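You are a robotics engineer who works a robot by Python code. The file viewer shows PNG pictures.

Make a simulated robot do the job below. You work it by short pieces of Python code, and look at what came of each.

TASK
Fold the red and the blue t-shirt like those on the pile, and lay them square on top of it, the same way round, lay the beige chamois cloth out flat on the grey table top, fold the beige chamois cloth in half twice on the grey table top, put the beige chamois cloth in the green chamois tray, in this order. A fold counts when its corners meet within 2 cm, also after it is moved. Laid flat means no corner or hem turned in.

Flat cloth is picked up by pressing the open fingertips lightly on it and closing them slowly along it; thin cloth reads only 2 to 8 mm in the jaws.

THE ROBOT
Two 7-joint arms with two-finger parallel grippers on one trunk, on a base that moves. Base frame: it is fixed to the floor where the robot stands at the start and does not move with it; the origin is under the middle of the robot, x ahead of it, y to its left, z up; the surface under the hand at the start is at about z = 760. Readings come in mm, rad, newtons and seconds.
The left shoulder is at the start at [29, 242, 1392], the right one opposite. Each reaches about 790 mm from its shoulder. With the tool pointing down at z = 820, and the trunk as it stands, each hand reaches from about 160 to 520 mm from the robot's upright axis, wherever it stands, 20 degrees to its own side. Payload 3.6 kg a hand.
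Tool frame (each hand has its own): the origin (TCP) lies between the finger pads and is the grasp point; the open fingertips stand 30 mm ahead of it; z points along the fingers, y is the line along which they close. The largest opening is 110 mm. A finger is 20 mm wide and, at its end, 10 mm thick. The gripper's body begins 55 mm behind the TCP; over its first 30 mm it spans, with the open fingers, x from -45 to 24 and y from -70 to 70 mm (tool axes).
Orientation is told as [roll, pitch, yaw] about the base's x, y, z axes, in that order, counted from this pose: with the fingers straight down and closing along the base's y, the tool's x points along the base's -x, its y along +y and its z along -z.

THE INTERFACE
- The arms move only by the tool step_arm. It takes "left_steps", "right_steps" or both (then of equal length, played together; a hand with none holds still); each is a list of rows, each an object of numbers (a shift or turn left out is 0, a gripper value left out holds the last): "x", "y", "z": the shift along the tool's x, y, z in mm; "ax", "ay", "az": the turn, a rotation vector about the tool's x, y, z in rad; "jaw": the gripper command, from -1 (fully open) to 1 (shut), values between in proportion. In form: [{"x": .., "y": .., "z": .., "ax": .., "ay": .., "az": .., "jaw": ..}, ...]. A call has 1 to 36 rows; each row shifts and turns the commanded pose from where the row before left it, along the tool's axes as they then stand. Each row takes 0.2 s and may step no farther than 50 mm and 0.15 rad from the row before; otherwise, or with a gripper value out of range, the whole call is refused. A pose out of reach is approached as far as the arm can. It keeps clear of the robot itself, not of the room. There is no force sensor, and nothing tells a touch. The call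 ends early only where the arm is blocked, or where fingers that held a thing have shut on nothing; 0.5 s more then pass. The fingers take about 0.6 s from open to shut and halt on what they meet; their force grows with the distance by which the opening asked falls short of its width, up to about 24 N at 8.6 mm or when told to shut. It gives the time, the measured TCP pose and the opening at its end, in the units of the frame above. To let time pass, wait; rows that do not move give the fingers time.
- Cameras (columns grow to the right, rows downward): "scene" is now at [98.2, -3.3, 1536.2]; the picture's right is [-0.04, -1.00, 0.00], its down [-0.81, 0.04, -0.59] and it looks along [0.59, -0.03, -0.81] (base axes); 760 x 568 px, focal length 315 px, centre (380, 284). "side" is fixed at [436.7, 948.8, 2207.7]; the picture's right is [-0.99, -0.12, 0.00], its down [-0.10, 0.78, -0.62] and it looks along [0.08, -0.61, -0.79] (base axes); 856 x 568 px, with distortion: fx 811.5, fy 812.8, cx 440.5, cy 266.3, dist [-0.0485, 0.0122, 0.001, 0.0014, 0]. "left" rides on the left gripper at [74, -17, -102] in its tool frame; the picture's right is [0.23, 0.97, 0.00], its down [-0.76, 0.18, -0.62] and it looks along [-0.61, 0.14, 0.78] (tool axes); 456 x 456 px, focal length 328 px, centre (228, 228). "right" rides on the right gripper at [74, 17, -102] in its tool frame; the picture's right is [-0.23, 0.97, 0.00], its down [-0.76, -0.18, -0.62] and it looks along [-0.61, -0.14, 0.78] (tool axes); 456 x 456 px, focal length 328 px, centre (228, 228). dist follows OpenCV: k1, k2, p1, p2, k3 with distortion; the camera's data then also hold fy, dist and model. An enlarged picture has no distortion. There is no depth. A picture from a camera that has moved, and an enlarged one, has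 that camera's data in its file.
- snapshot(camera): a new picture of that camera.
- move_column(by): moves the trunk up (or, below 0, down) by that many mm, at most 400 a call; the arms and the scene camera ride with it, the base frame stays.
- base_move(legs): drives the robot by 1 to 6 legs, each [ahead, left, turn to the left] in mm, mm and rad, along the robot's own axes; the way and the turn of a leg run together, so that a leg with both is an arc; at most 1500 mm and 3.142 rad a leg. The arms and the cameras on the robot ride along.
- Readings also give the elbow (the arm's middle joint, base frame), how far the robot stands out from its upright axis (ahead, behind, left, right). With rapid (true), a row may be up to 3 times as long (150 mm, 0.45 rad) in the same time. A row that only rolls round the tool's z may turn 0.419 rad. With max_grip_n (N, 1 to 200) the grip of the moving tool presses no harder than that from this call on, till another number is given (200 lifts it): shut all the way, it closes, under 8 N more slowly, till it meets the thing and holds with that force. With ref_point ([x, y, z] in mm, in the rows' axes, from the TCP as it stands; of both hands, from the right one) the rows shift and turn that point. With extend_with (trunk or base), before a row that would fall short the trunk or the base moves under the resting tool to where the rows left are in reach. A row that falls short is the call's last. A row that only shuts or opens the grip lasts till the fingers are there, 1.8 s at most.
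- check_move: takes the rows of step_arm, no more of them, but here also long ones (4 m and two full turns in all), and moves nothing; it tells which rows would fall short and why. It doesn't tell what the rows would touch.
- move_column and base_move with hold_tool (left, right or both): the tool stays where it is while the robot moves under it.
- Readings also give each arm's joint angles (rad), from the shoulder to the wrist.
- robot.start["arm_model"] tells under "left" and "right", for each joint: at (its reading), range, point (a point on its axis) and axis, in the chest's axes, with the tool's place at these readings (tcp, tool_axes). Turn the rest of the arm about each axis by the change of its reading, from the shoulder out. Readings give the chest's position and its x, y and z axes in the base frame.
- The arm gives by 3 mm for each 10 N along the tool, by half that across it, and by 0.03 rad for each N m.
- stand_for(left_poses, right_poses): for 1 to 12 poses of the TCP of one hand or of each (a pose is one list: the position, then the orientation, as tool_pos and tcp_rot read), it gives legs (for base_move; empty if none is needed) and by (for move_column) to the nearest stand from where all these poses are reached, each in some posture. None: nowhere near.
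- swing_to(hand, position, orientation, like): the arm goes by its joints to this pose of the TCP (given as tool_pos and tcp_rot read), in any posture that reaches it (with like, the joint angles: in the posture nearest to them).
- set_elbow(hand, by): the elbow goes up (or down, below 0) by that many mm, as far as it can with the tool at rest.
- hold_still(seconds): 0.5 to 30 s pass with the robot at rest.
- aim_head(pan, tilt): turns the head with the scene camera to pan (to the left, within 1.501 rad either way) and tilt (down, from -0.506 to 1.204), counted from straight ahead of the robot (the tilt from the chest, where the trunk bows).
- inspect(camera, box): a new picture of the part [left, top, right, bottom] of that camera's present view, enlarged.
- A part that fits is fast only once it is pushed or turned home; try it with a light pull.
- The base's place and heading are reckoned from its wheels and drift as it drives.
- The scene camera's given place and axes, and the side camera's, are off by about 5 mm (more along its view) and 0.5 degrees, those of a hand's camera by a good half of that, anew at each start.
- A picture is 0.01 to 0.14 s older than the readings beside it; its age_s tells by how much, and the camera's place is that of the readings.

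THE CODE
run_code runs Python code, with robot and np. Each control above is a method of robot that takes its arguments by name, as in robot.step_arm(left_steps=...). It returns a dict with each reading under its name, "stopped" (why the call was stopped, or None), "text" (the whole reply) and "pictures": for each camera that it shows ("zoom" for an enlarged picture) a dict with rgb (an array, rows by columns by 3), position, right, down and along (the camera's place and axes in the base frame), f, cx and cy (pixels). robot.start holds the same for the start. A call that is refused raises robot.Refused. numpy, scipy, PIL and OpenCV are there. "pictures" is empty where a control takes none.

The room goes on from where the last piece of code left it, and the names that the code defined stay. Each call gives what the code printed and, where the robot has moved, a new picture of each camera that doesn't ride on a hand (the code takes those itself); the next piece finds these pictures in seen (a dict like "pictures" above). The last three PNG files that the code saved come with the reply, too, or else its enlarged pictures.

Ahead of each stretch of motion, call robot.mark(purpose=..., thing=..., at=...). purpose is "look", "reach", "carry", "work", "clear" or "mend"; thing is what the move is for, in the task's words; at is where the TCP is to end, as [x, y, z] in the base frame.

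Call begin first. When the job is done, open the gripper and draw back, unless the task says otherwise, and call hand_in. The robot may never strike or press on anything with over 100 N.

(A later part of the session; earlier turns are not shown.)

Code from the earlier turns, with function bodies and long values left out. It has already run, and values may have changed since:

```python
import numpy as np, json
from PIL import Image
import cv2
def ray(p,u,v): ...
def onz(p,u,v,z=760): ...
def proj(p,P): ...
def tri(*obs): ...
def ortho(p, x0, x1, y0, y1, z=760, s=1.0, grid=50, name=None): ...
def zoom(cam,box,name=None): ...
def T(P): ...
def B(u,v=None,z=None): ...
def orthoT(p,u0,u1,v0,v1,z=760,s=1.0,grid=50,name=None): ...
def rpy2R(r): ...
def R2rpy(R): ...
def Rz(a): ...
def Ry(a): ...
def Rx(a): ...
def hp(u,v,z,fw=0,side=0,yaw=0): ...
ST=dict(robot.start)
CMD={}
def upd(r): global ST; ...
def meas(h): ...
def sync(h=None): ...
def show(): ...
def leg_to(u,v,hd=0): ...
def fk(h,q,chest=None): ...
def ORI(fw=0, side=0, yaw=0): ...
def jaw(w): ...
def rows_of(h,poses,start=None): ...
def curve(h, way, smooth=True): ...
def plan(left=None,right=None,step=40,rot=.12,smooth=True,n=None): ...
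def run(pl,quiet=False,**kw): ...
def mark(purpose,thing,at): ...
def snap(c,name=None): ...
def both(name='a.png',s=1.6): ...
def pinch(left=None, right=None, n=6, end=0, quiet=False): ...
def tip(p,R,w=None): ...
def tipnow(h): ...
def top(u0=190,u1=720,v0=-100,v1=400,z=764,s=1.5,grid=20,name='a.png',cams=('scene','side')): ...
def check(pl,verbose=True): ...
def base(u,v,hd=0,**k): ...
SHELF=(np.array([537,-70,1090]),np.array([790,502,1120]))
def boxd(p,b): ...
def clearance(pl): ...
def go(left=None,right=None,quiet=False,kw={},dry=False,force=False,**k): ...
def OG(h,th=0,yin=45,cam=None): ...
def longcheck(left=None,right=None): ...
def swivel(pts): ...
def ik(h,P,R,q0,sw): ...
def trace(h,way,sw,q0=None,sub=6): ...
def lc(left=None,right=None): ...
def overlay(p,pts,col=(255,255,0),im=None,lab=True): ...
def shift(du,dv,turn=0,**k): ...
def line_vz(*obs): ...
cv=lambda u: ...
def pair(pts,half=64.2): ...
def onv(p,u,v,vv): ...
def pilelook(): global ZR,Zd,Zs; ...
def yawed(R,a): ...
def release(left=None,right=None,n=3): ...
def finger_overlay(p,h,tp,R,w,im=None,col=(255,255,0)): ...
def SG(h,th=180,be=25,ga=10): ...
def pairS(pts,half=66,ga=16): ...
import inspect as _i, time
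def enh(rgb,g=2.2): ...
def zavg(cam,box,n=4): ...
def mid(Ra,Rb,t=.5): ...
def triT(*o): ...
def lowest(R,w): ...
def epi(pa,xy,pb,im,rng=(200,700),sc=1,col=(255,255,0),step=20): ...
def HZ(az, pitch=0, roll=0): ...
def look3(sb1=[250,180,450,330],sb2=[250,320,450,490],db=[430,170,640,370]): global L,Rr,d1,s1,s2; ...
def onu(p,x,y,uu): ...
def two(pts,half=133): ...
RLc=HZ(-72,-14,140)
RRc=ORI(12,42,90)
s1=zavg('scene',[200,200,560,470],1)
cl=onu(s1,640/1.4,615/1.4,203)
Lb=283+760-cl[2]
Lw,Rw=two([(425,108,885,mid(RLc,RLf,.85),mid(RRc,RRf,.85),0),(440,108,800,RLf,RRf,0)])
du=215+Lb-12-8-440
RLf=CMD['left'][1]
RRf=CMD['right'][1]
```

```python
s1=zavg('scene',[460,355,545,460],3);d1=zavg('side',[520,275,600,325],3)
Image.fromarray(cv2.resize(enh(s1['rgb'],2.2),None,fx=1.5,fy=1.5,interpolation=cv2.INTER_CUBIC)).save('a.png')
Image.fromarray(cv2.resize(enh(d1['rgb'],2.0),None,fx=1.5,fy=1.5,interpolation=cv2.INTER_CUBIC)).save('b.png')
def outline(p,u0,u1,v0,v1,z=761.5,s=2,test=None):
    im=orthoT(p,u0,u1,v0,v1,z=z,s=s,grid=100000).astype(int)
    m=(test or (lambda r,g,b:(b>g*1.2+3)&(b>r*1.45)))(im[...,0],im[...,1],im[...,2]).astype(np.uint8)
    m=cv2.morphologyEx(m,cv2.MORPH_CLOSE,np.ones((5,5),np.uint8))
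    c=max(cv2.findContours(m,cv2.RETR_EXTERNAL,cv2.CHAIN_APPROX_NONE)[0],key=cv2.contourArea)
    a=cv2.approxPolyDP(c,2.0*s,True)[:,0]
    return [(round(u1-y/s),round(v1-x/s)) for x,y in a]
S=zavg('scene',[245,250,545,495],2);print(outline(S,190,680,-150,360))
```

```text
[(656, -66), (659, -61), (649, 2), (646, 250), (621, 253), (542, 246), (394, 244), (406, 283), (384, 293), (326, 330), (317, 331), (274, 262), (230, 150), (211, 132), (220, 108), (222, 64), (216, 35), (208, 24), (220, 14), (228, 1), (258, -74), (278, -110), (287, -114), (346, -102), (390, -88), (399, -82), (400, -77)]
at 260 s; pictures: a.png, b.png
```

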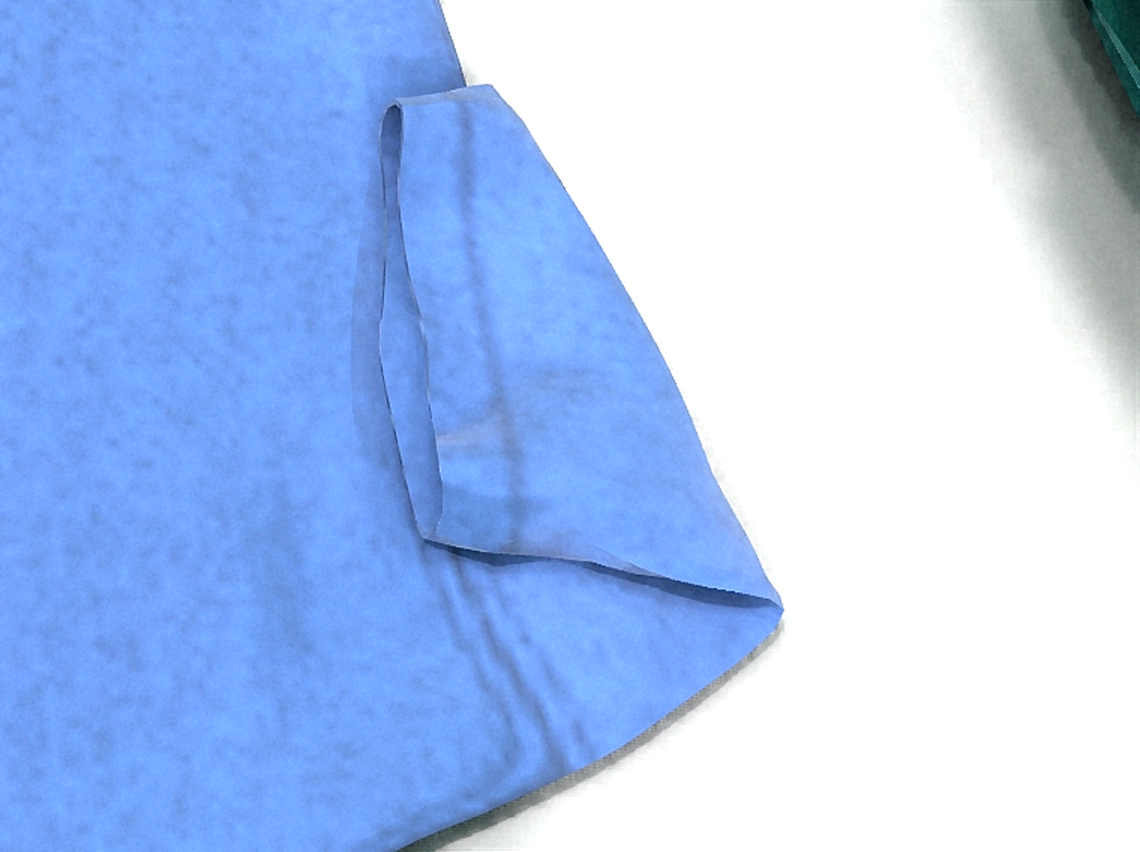

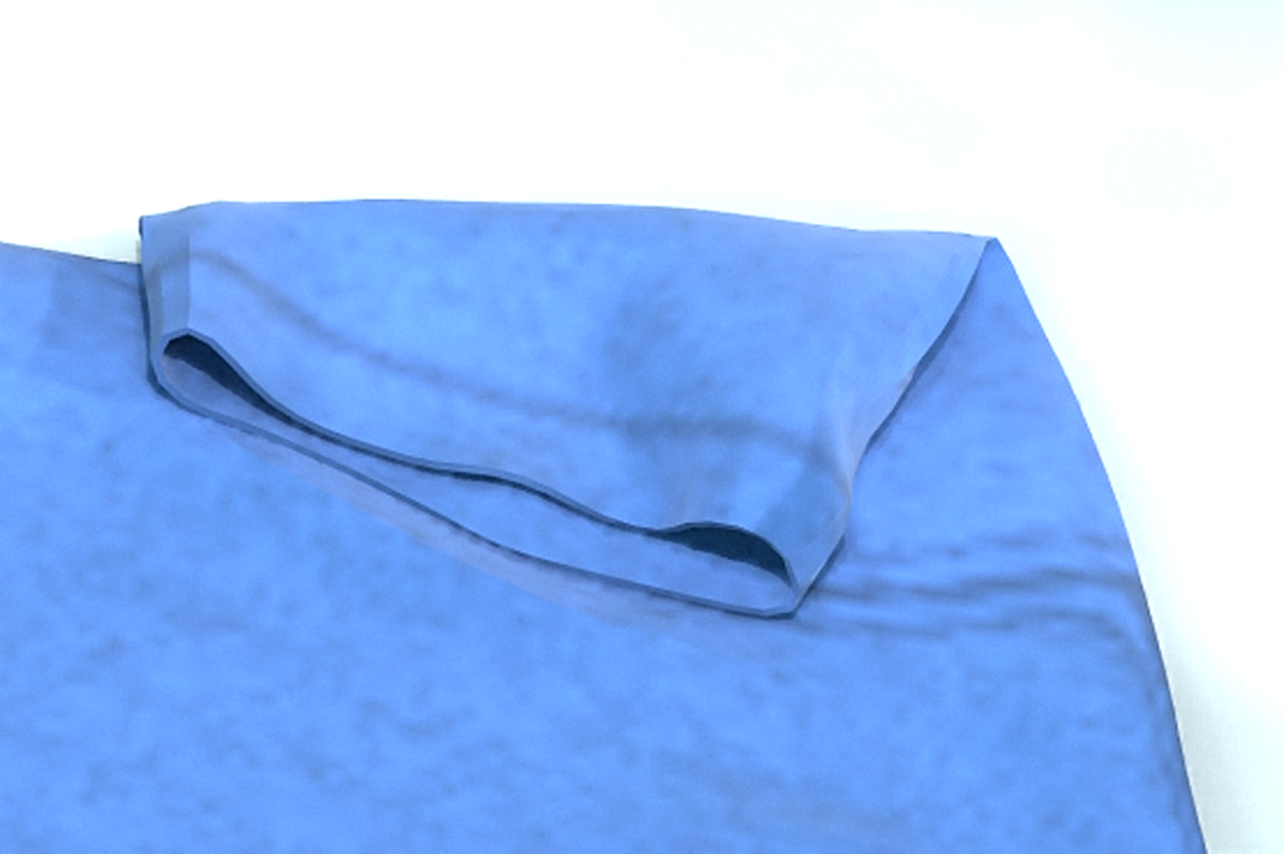

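```python
for n_,a,b in [('tip',(427,541),(793,615)),('bulge',(440,470),(725,523)),('valley',(430,395),(645,528)),('under',(397,100),(188,330)),('foldtip',(783,608),(993,238)),('stitch',(517,545),(848,490)),('low',(380,340),(520,553))]:
    print(n_,triT((s1,a[0]/1.5,a[1]/1.5),(d1,b[0]/1.5,b[1]/1.5)))
RN=ORI(0,-10,-90);RF=ORI(25,0,0)
Lw=[tip((540,170,840),mid(CMD['left'][1],RN,.4)),tip((380,10,830),mid(CMD['left'][1],RN,.85)),tip((308,-55,766),RN)]
Rw=[tip((660,-64,815),mid(CMD['right'][1],RF,.5)),tip((648,-55,800),RF),tip((644,-52,762),RF)]
print(lc(Lw,Rw))
for h,w in(('left',Lw),('right',Rw)):
    s0=swivel(fk(h,ST[h+'_joint angles'])[2]);print(h,s0);trace(h,w,s0)
for sw in(-90,-60,60,90): print(sw);trace('right',Rw,sw)
```

```text
tip (array([294.1, -42.7, 770.9]), [0.1, 0.1])
bulge (array([304.7, -45.1, 783.4]), [0.9, 0.9])
valley (array([317.1, -44. , 783.7]), [2.3, 2.3])
under (array([380.5, -50.1, 793. ]), [0.6, 0.6])
foldtip (array([ 278.9, -107.8,  777.7]), [0.3, 0.3])
stitch (array([290.2, -57.4, 781. ]), [0.2, 0.2])
low (array([331.9, -38.9, 777.5]), [1.2, 1.2])
left hand would fall short: row 3 (row 3: the arm would meet the other arm; short by 73.0 mm and 0.105 rad; another posture of the arm reaches the last pose)
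left 139.13572407375727
0 [ 2.05  0.18 -2.48  1.58 -1.77  0.37  2.51] 0 [ 335.6  411.2 1231.1]
1 [ 2.07 -0.28 -2.32  1.55 -1.43  0.69  2.89] 0 [ 317.3  265.9 1236.7]
2 [ 1.91 -0.55 -2.39  1.33 -1.27  0.69  3.  ] 0 [ 288.9  193.3 1180.9]
right -23.29081556473032
0 [ 0.94  0.18 -0.39  1.14  0.79 -1.49 -0.02] 0 [ 266.5 -154.5  956.2]
1 [ 0.99  0.11 -0.44  1.04  0.75 -1.63  0.8 ] 0 [ 278.4 -133.7  967.1]
2 [ 0.96  0.1  -0.45  0.97  0.68 -1.49  0.75] 0 [ 272.  -128.7  958.7]
-90
0 [ 1.45  0.5  -1.59  1.14  1.33 -0.97  0.35] 0 [ 307.5 -235.6 1076.4]
1 [ 1.46  0.4  -1.6   1.04  1.41 -1.16  1.12] 0 [ 319.5 -204.6 1075.8]
2 [ 1.39  0.36 -1.61  0.97  1.36 -1.08  1.09] 0 [ 316.6 -192.7 1056.1]
-60
0 [ 1.16  0.43 -1.    1.14  1.11 -1.25  0.22] 0 [ 286.4 -218.2 1010.9]
1 [ 1.2   0.34 -1.05  1.04  1.14 -1.43  1.02] 0 [ 299.7 -190.  1016.6]
2 [ 1.16  0.3  -1.07  0.97  1.07 -1.32  0.98] 0 [ 294.8 -179.9 1003.1]
60
0 [ 1.13 -0.5   0.95  1.14 -0.22 -1.37 -0.88] 0 [ 275.8   18.9 1011. ]
1 [ 1.15 -0.52  0.92  1.04 -0.43 -1.37 -0.  ] 0 [ 276.9   23.1 1016.7]
2 [ 1.1  -0.49  0.92  0.97 -0.45 -1.26 -0.01] 0 [ 272.7   15.3 1003.1]
90
0 [ 1.43 -0.59  1.55  1.14 -0.62 -1.12 -1.21] 0 [ 295.3   38.1 1076.4]
1 [ 1.42 -0.6   1.53  1.04 -0.88 -1.09 -0.26] 0 [ 293.2   41.5 1075.8]
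2 [ 1.35 -0.57  1.52  0.97 -0.89 -1.01 -0.26] 0 [ 291.    32.7 1056.1]
at 260 s; pictures: scene, side
```

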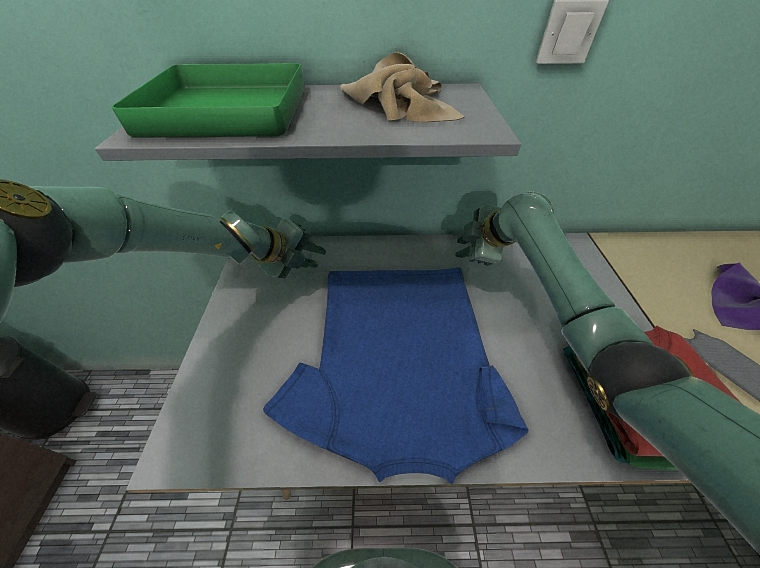

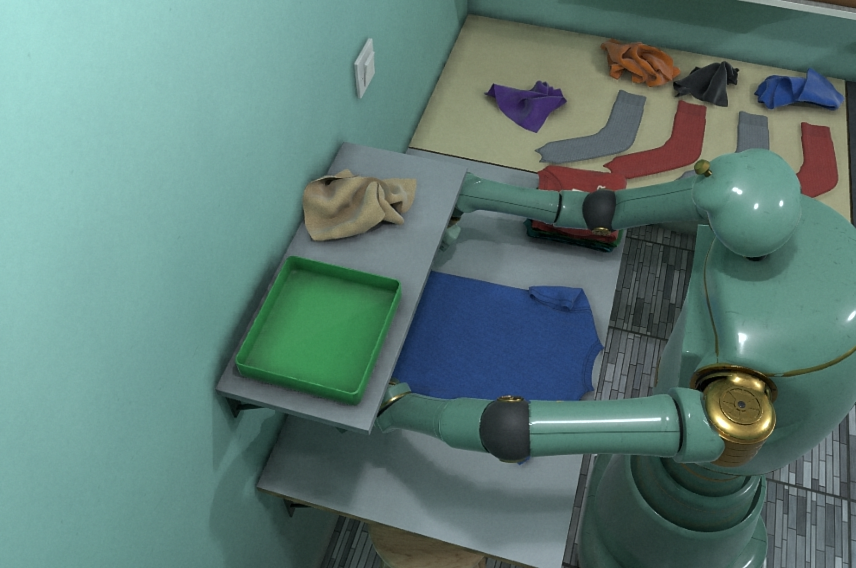

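```python
print('flat ref',triT((s1,572/1.5,772/1.5),(d1,1137/1.5,575/1.5)),triT((s1,465/1.5,88/1.5),(d1,141/1.5,265/1.5)))
cur=(T(CMD['left'][0]),CMD['left'][1])
trace('left',[cur]*4,[125,105,85,60],sub=10)
print('--')
trace('left',Lw,[90,70,70],sub=20)
print('other branch')
q0=np.array([1.3,0.0,-1.3,1.35,1.5,-1.3,0.3]);P,R,_=Lw[-1]
for sw in(50,70,90):
    q,e=ik('left',B(P),R,q0,sw);print(sw,q.round(2),round(e),T(fk('left',q)[2][3]))
```

```text
flat ref (array([250.6, -60.2, 773.2]), [0.3, 0.3]) (array([390.2, -70.8, 778.3]), [0.0, 0.0])
0 [ 1.66  0.42 -2.24  1.03 -0.47  0.28  0.41] 0 [ 324.3  479.8 1117.9]
1 [ 1.5   0.5  -1.86  1.03 -1.22  0.42  0.81] 0 [ 309.5  497.5 1082.1]
2 [ 1.31  0.51 -1.46  1.03 -1.67  0.63  0.86] 0 [ 293.6  500.8 1042.8]
3 [ 1.09  0.44 -0.97  1.03 -2.09  0.89  0.74] 0 [275.1 484.4 995.8]
--
0 [ 1.51  0.46 -1.66  1.58 -2.32  1.08  2.02] 0 [ 316.7  486.4 1091.7]
1 [ 1.32 -0.01 -1.49  1.55 -2.62  1.73  2.45] 0 [ 318.7  339.9 1036.1]
2 [ 1.24 -0.24 -1.64  1.33 -2.54  1.59  2.7 ] 0 [ 290.9  270.3 1014.7]
other branch
50 [ 1.02 -0.25 -1.41  1.33  1.4  -1.83  0.48] 0 [258.2 268.  969.2]
70 [ 1.24 -0.24 -1.64  1.33  1.55 -1.59  0.5 ] 0 [ 290.9  270.3 1014.7]
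90 [ 1.45 -0.28 -1.87  1.33  1.69 -1.33  0.49] 0 [ 309.9  260.2 1066.5]
at 260 s; pictures: none, as the robot has not moved
```

```python
def armballs(h,q):
    P,R,pts=fk(h,q);cy=-17 if h=='left' else 17
    out=[(T(P+R@np.array(c,float)),r) for c,r in[((0,0,25),12),((0,0,-190),62),((0,0,-140),52),((82,cy,-110),26),((-10,55,-70),30),((-10,-55,-70),30),((-25,0,-100),35)]]
    for t in np.linspace(0,1,6): out.append((T(pts[3]+(pts[5]-pts[3])*t),55-10*t));out.append((T(pts[1]+(pts[3]-pts[1])*t),58))
    return out
TABLE=(np.array([207,-1500,738]),np.array([790,503,760]))
def jclear(h,q,qo=None):
    bs=armballs(h,q);d=dict(shelf=min(boxd(c,SHELF)-r for c,r in bs),table=min(boxd(c,TABLE)-r for c,r in bs),wall=min(790-c[0]-r for c,r in bs))
    if qo is not None:
        bo=armballs('left' if h=='right' else 'right',qo);d['arm']=min(np.linalg.norm(c-c2)-r-r2 for c,r in bs for c2,r2 in bo)
    return {k:round(float(v)) for k,v in d.items()}
qR,e=ik('right',B(tip((646,-54,790),RF)[0]),RF,np.array([1.46,0.4,-1.6,1.04,1.41,-1.16,1.12]),-95);print(qR.round(2),jclear('right',qR))
RN=ORI(0,-10,-90)
PH=tip((308,-30,812),RN)[0]
qL,e=ik('left',B(PH),RN,np.array([1.24,-0.24,-1.64,1.33,1.55,-1.59,0.5]),65);print(qL.round(2))
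q0=np.array(ST['left_joint angles'])
for t in np.linspace(0,1,9):
    q=q0+(qL-q0)*t;print(T(fk('left',q)[0]),jclear('left',q,qR))
q2,e=ik('left',B(tip((308,-52,764),RN)[0]),RN,qL,65);print(jclear('left',q2,qR))
```

```text
[ 1.49  0.39 -1.7   1.03  1.44 -1.1   1.13] {'shelf': 39, 'table': 22, 'wall': 134}
[ 1.24 -0.15 -1.52  1.52  1.62 -1.8   0.62]
[639.  289.6 820.4] {'shelf': 50, 'table': 31, 'wall': 126, 'arm': 227}
[631.8 227.8 809.1] {'shelf': 69, 'table': 20, 'wall': 132, 'arm': 170}
[611.5 173.  797.5] {'shelf': 89, 'table': 9, 'wall': 152, 'arm': 120}
[578.3 124.5 786.8] {'shelf': 109, 'table': -3, 'wall': 185, 'arm': 80}
[533.1  81.5 779.7] {'shelf': 127, 'table': -12, 'wall': 219, 'arm': 59}
[478.7  44.2 779.8] {'shelf': 138, 'table': -12, 'wall': 261, 'arm': 41}
[419.3  13.5 789.9] {'shelf': 149, 'table': -5, 'wall': 307, 'arm': 31}
[360.5  -9.7 810.9] {'shelf': 161, 'table': 15, 'wall': 354, 'arm': 56}
[308.  -24.8 841.5] {'shelf': 175, 'table': 45, 'wall': 397, 'arm': 72}
{'shelf': 192, 'table': -3, 'wall': 397, 'arm': 66}
at 260 s; pictures: none, as the robot has not moved
```

```python
PH=tip((315,-10,885),RN)[0]
qL,e=ik('left',B(PH),RN,qL,65);print(qL.round(2))
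print([jclear('left',q0+(qL-q0)*t,qR) for t in np.linspace(0,1,7)])
mark('reach','blue t-shirt',(632,-52,790))
go(right=[tip((662,-62,806),mid(CMD['right'][1],RF,.4),30),tip((646,-54,790),RF,33)],quiet=True)
r=upd(robot.set_elbow(hand='right',by=95));print(r['stopped']);show()
print(jclear('right',np.array(ST['right_joint angles']),np.array(ST['left_joint angles'])))
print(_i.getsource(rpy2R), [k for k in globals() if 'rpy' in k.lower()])
```

```text
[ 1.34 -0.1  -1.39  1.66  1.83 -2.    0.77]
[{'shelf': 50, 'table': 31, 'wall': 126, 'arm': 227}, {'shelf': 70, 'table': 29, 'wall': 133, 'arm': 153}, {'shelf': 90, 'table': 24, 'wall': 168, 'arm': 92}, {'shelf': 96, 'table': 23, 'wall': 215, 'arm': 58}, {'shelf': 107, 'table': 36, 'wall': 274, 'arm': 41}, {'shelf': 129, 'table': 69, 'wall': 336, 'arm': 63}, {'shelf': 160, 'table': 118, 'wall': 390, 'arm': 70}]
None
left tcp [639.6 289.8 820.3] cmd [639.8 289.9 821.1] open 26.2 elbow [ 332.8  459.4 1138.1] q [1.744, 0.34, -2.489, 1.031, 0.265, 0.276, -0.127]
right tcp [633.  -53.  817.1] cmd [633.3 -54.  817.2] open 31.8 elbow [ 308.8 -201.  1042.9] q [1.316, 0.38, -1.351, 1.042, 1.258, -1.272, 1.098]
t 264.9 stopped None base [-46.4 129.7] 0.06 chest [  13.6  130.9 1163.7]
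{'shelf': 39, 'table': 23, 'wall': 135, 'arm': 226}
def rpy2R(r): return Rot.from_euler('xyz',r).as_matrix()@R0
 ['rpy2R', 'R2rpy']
at 265 s; pictures: scene, side
```

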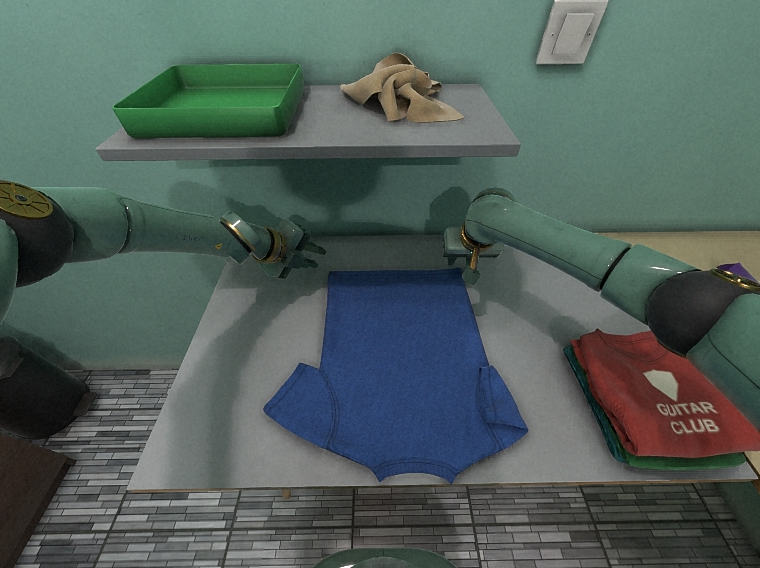

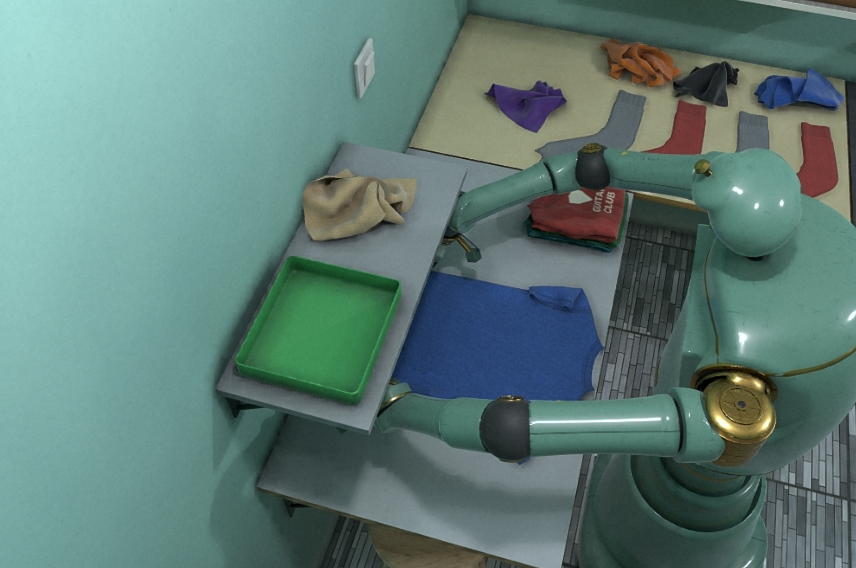

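```python
def swing(h,P,R,q):
    r=upd(robot.swing_to(hand=h,position=[float(x) for x in B(P)],orientation=[float(x) for x in R2rpy(R)],like=[float(x) for x in q]))
    CMD[h]=(B(P),R)
    if r['stopped']: print(r['text']);sync(h)
mark('reach','blue t-shirt',(308,-47,794))
swing('left',PH,RN,qL);show()
go(left=[tip((309,-42,800),RN,32)],quiet=False)
L,Rr=both('b.png')
def ortho2(L,boxL,zL,Rr,boxR,zR,name='a.png',s=6,g=2.0):
    o=[]
    for p,b,z in((L,boxL,zL),(Rr,boxR,zR)):
        q=dict(p);q['rgb']=enh(p['rgb'],g);o.append(orthoT(q,b[0]-60,b[0]+60,b[1]-60,b[1]+60,z=z,s=s,grid=10))
    Image.fromarray(np.hstack(o)).save(name)
ortho2(L,(310,-60),765,Rr,(640,-50),763)
```

```text
left tcp [314.1  -5.1 914.6] cmd [315.   -4.8 914.5] open 26.2 elbow [ 321.4  314.  1055. ] q [1.375, -0.094, -1.426, 1.66, 1.829, -1.943, 0.756]
right tcp [632.7 -53.1 817.3] cmd [633.3 -54.  817.2] open 31.8 elbow [ 307.7 -201.  1043. ] q [1.314, 0.38, -1.346, 1.04, 1.258, -1.274, 1.093]
t 268.1 stopped None base [-46.4 129.7] 0.06 chest [  13.2  130.9 1163.9]
left tcp [308.7 -37.8 829.6] cmd [309.  -36.8 829.5] open 33.2 elbow [ 290.6  284.  1007.1] q [1.197, -0.194, -1.508, 1.445, 1.573, -1.792, 0.588]
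right tcp [632.9 -53.1 817.2] cmd [633.3 -54.  817.2] open 31.8 elbow [ 308.7 -200.8 1043.1] q [1.314, 0.38, -1.346, 1.04, 1.258, -1.274, 1.093]
t 269.1 stopped None base [-46.4 129.7] 0.06 chest [  13.4  130.7 1163.9]
at 269 s; pictures: scene, side, b.png, a.png
```

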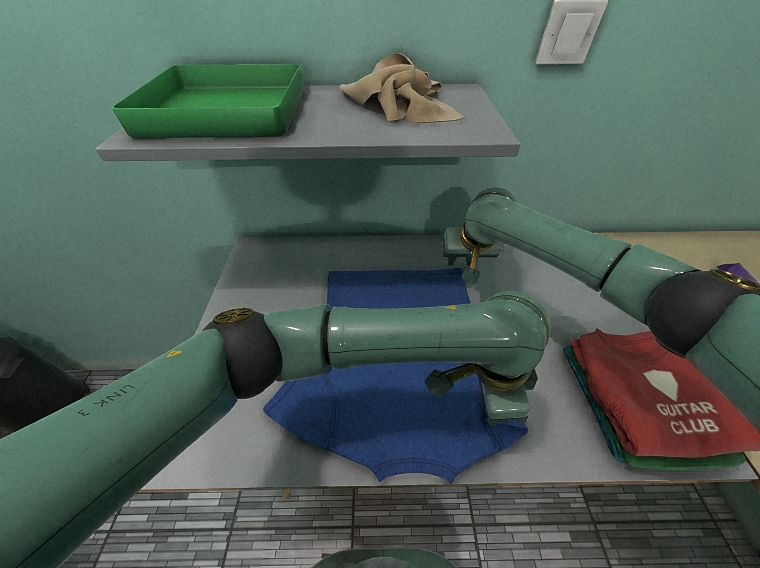

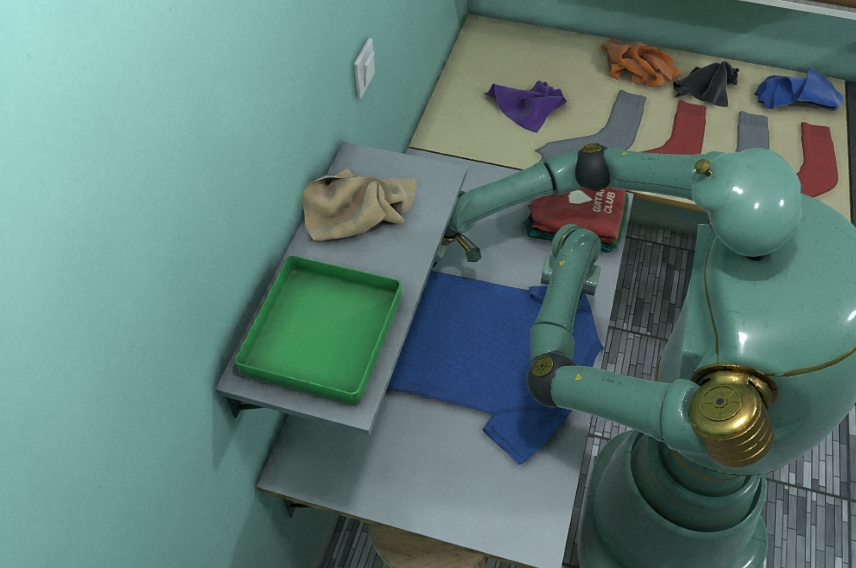

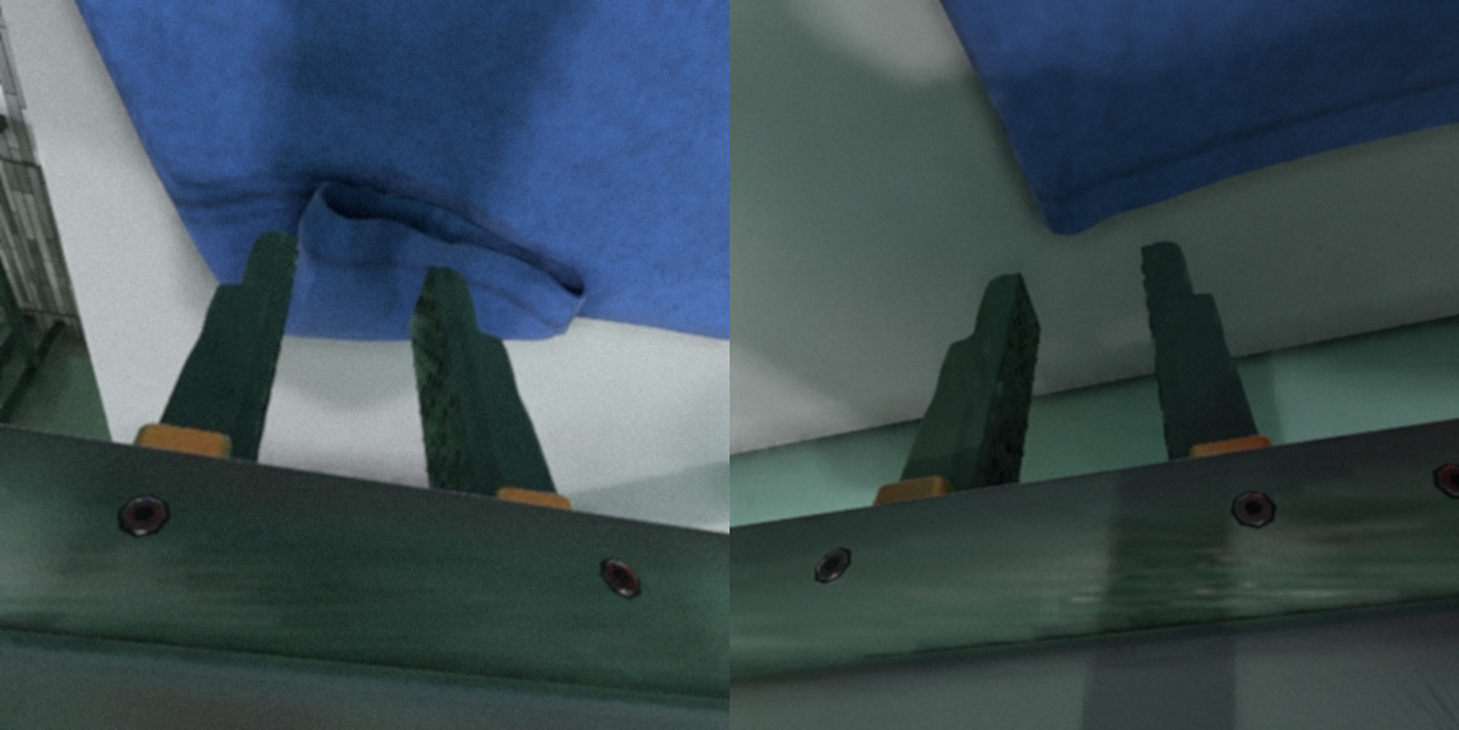

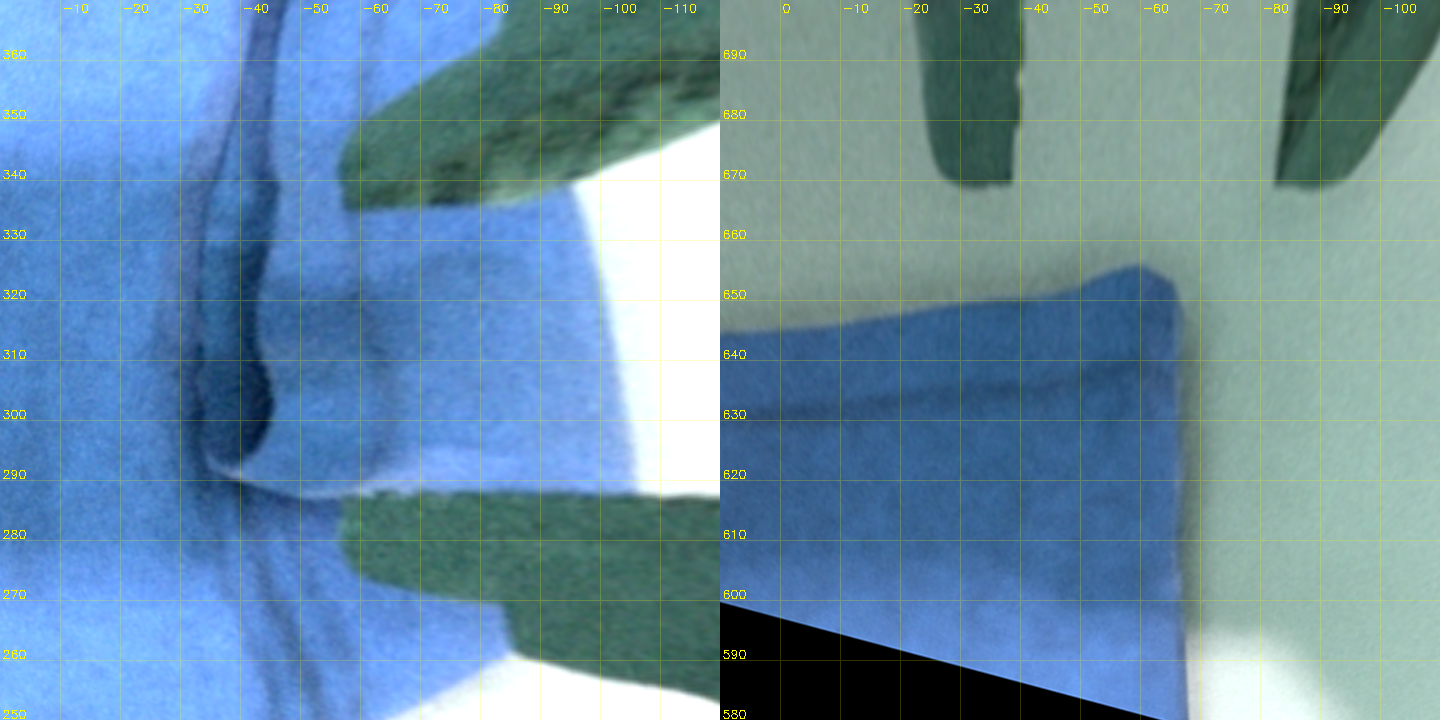

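```python
go(left=[tip((302,-48,780),RN,37),tip((302,-48,766),RN,37)],right=[tip((643,-53.5,775),RF,33),tip((643,-53.5,762),RF,33)],step=[20,9],quiet=True,force=True)
L0,R0_=both('c.png')
pinch(left=tip((298,-48,766),RN)[0],right=tip((643,-39,762),RF)[0],n=6)
mark('work','blue t-shirt',(320,140,800))
go(left=[tip((299,-46,790),RN,0)],right=[tip((643,-37,772),RF,0)],step=14,quiet=True)
L,Rr=both('b.png');print(ST['left_opening'],ST['right_opening'])
```

```text
left tcp [297.8 -43.6 795.3] cmd [298.  -42.8 795.5] open 2.4 elbow [277.3 277.9 990. ] q [1.129, -0.213, -1.55, 1.388, 1.482, -1.723, 0.536]
right tcp [630.1 -38.8 789.2] cmd [630.3 -39.  789.2] open 2.4 elbow [ 307.1 -182.8 1029. ] q [1.274, 0.323, -1.351, 0.967, 1.204, -1.213, 1.08]
t 272.4 stopped None base [-46.4 129.7] 0.06 chest [  13.3  130.8 1163.9]
2.4 2.4
at 273 s; pictures: scene, side, c.png, b.png
```

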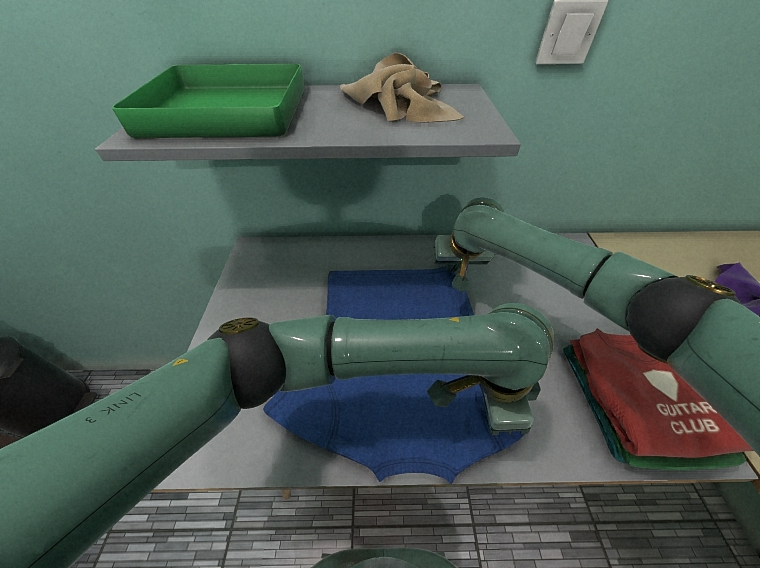

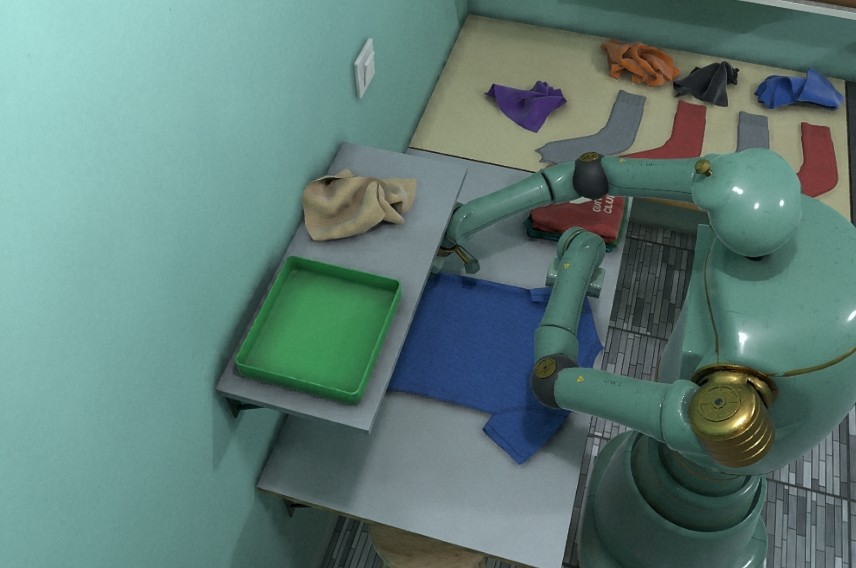

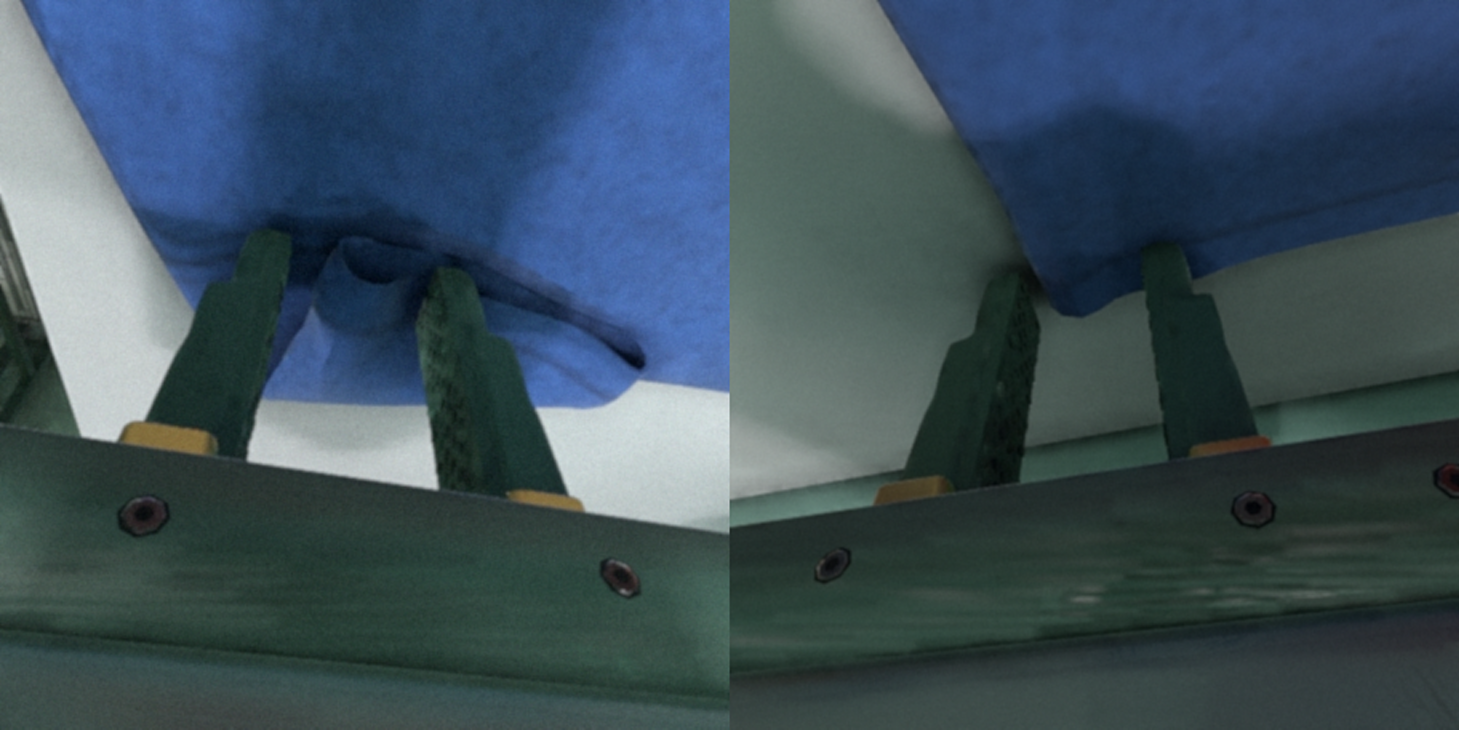

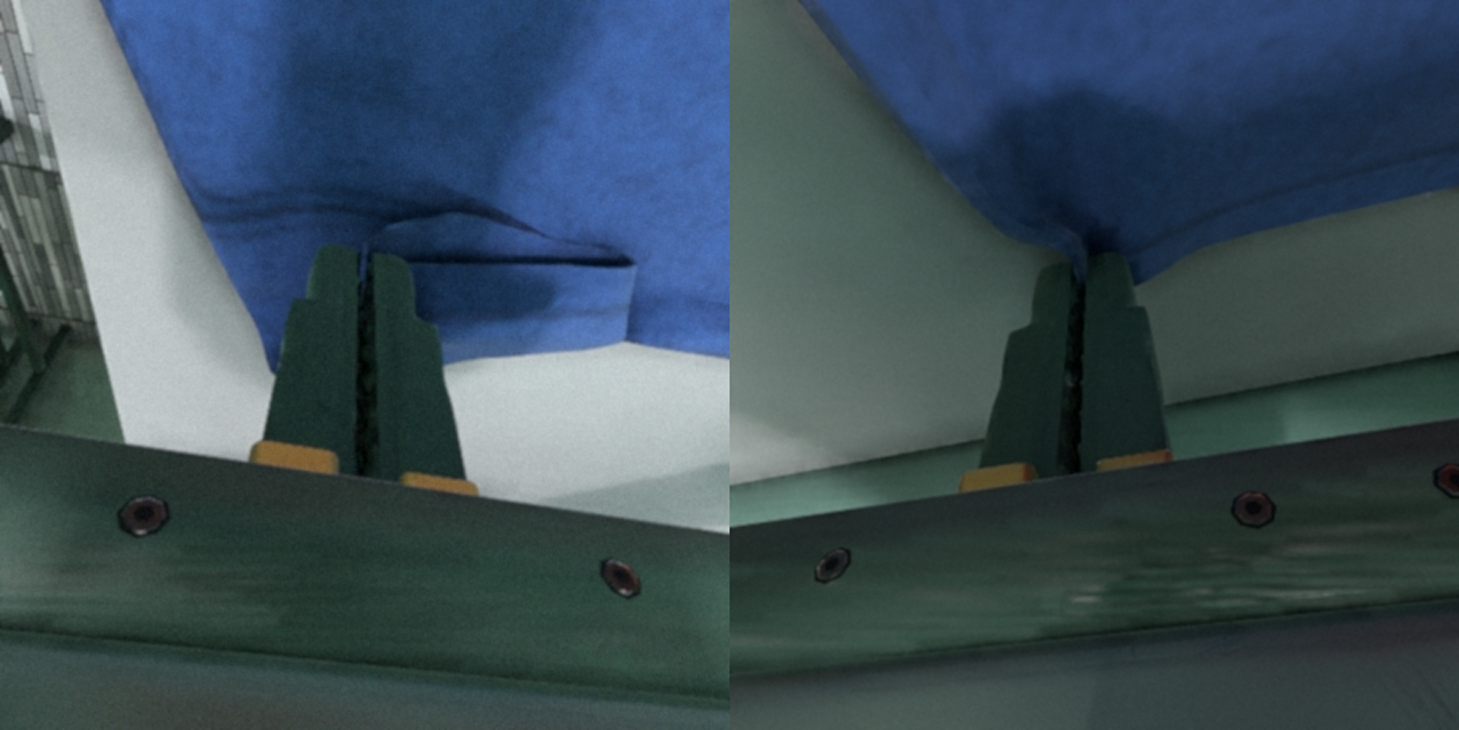

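```python
Lw=[tip((303,-20,825),yawed(RN,-3),0),tip((310,30,845),yawed(RN,-8),0),tip((316,85,835),yawed(RN,-13),0),tip((320,124,805),yawed(RN,-16),0),tip((321,139,776),yawed(RN,-17),0)]
Rw=[tip((643,-30,782),RF,0),tip((643,-10,792),RF,0),tip((643,14,790),RF,0),tip((643,30,781),RF,0),tip((643,36,774),RF,0)]
go(left=Lw,right=Rw,step=24)
ps=top(180,690,-120,380,s=1.4,grid=50,z=765)
L,Rr=both('b.png')
```

```text
left tcp [321.9 144.1 804.9] cmd [322.5 144.  805.5] open 2.4 elbow [274.1 459.6 982.1] q [1.089, 0.374, -1.415, 1.906, 1.611, -1.819, 0.164]
right tcp [630.3  36.9 801.1] cmd [630.3  36.  801.2] open 2.4 elbow [ 319.6 -127.4 1037. ] q [1.316, 0.145, -1.388, 0.866, 1.197, -1.26, 1.182]
t 275.8 stopped None base [-46.4 129.7] 0.06 chest [  13.3  131.1 1163.8]
at 276 s; pictures: scene, side, a.png, b.png
```

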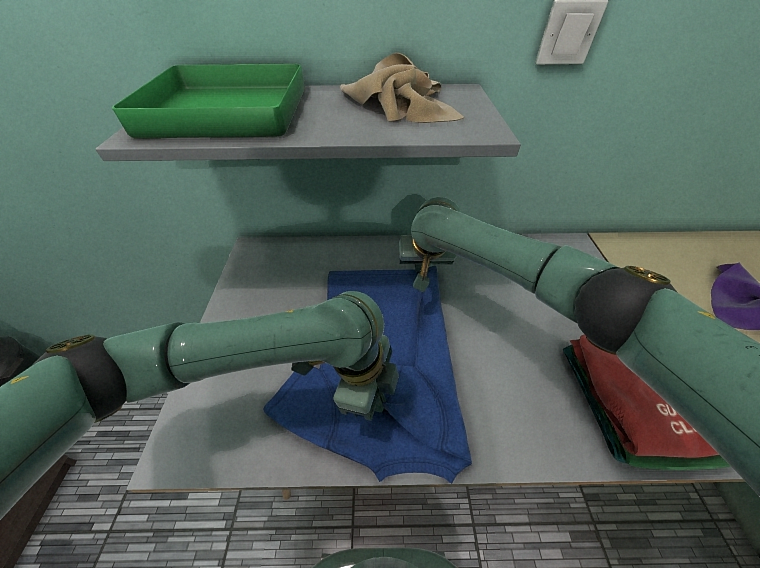

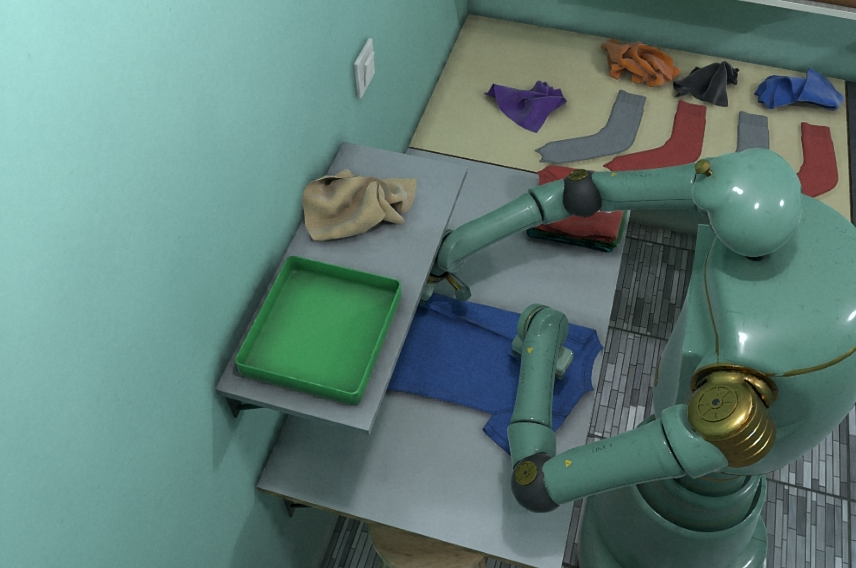

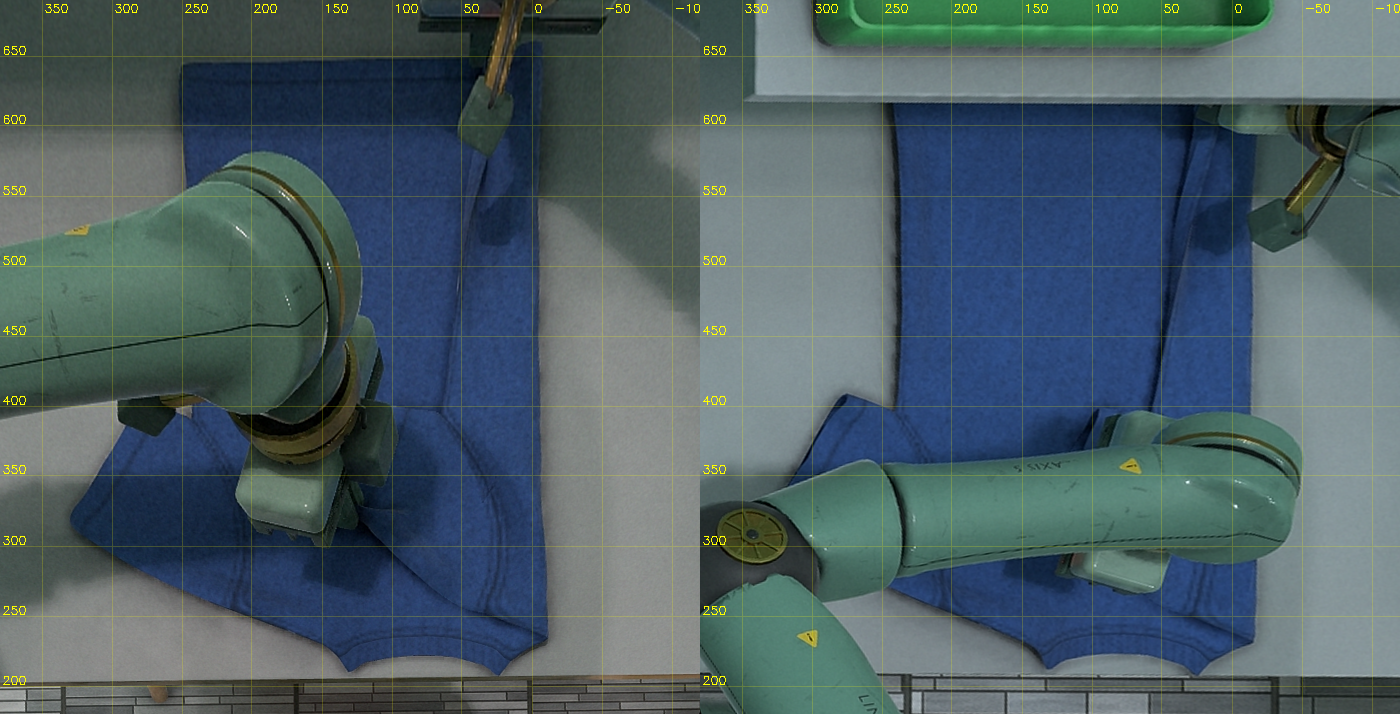

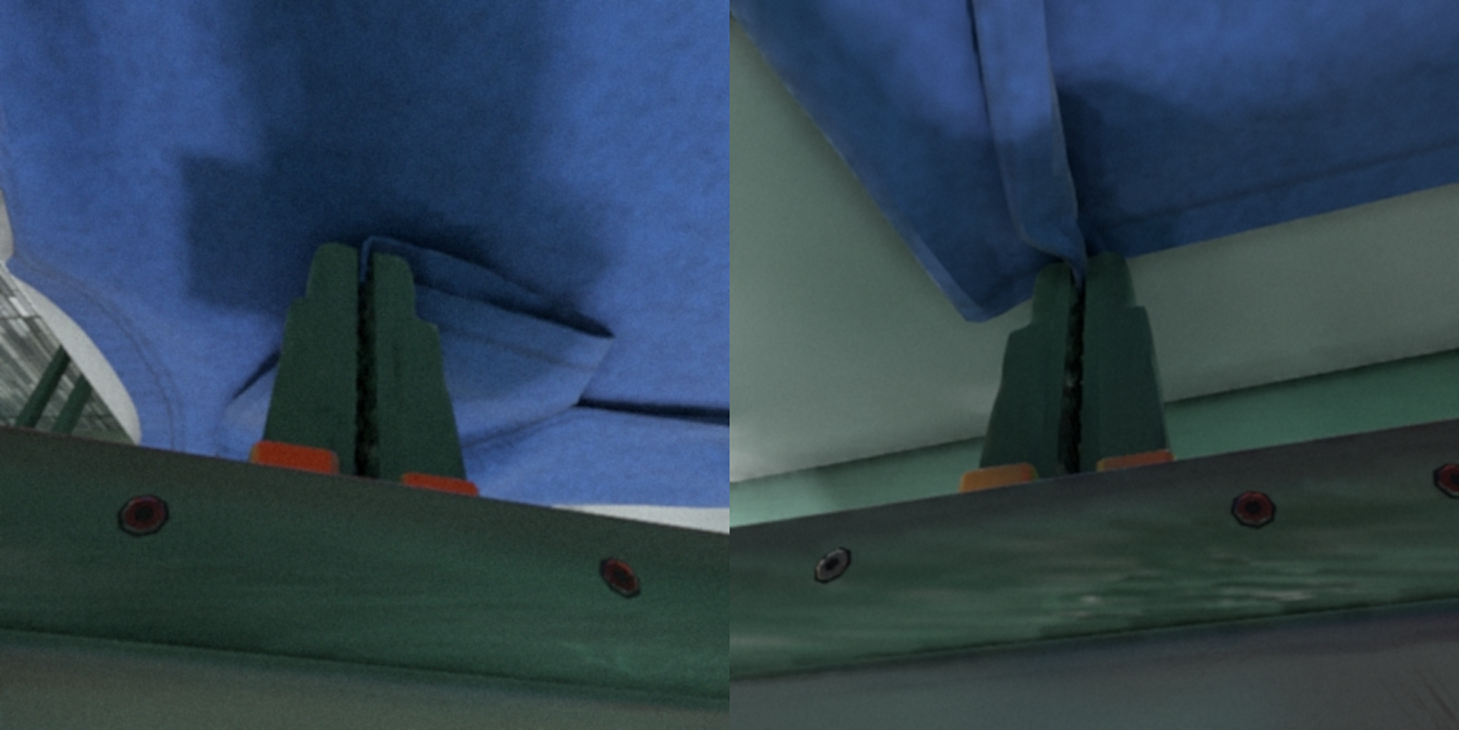

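```python
RN2=yawed(RN,-17);RF2=ORI(31,-18,0)
go(left=[tip((320,141,775),RN2,0),tip((318,143,772),RN2,0)],right=[tip((643,46,783),mid(RF,RF2,.6),0),tip((643,53,777),RF2,0)],step=10,quiet=True)
mark('clear','blue t-shirt',(315,175,850))
go(left=[tip((314,146,773),RN2,18),tip((309,152,782),RN2,22),tip((312,175,815),RN2,24)],
   right=[tip((643,64,777),ORI(31,-12,0),20),tip((643,88,775),ORI(31,-3,0),20),tip((640,105,797),ORI(31,0,0),24)],step=12,force=True)
ps=top(180,690,-120,380,s=1.4,grid=50,z=765)
L,Rr=both('b.png')
```

```text
left tcp [313.  179.5 844.6] cmd [313.5 180.  844.5] open 24.1 elbow [ 274.3  496.  1005.1] q [1.15, 0.497, -1.386, 2.073, 1.733, -1.878, 0.23]
right tcp [625.  105.3 822.7] cmd [624.5 105.  822.7] open 23.4 elbow [ 321.6  -91.5 1043. ] q [1.342, 0.03, -1.442, 0.887, 1.082, -1.274, 1.368]
t 278.9 stopped None base [-46.4 129.7] 0.06 chest [  13.4  131.  1164.1]
at 279 s; pictures: scene, side, a.png, b.png
```

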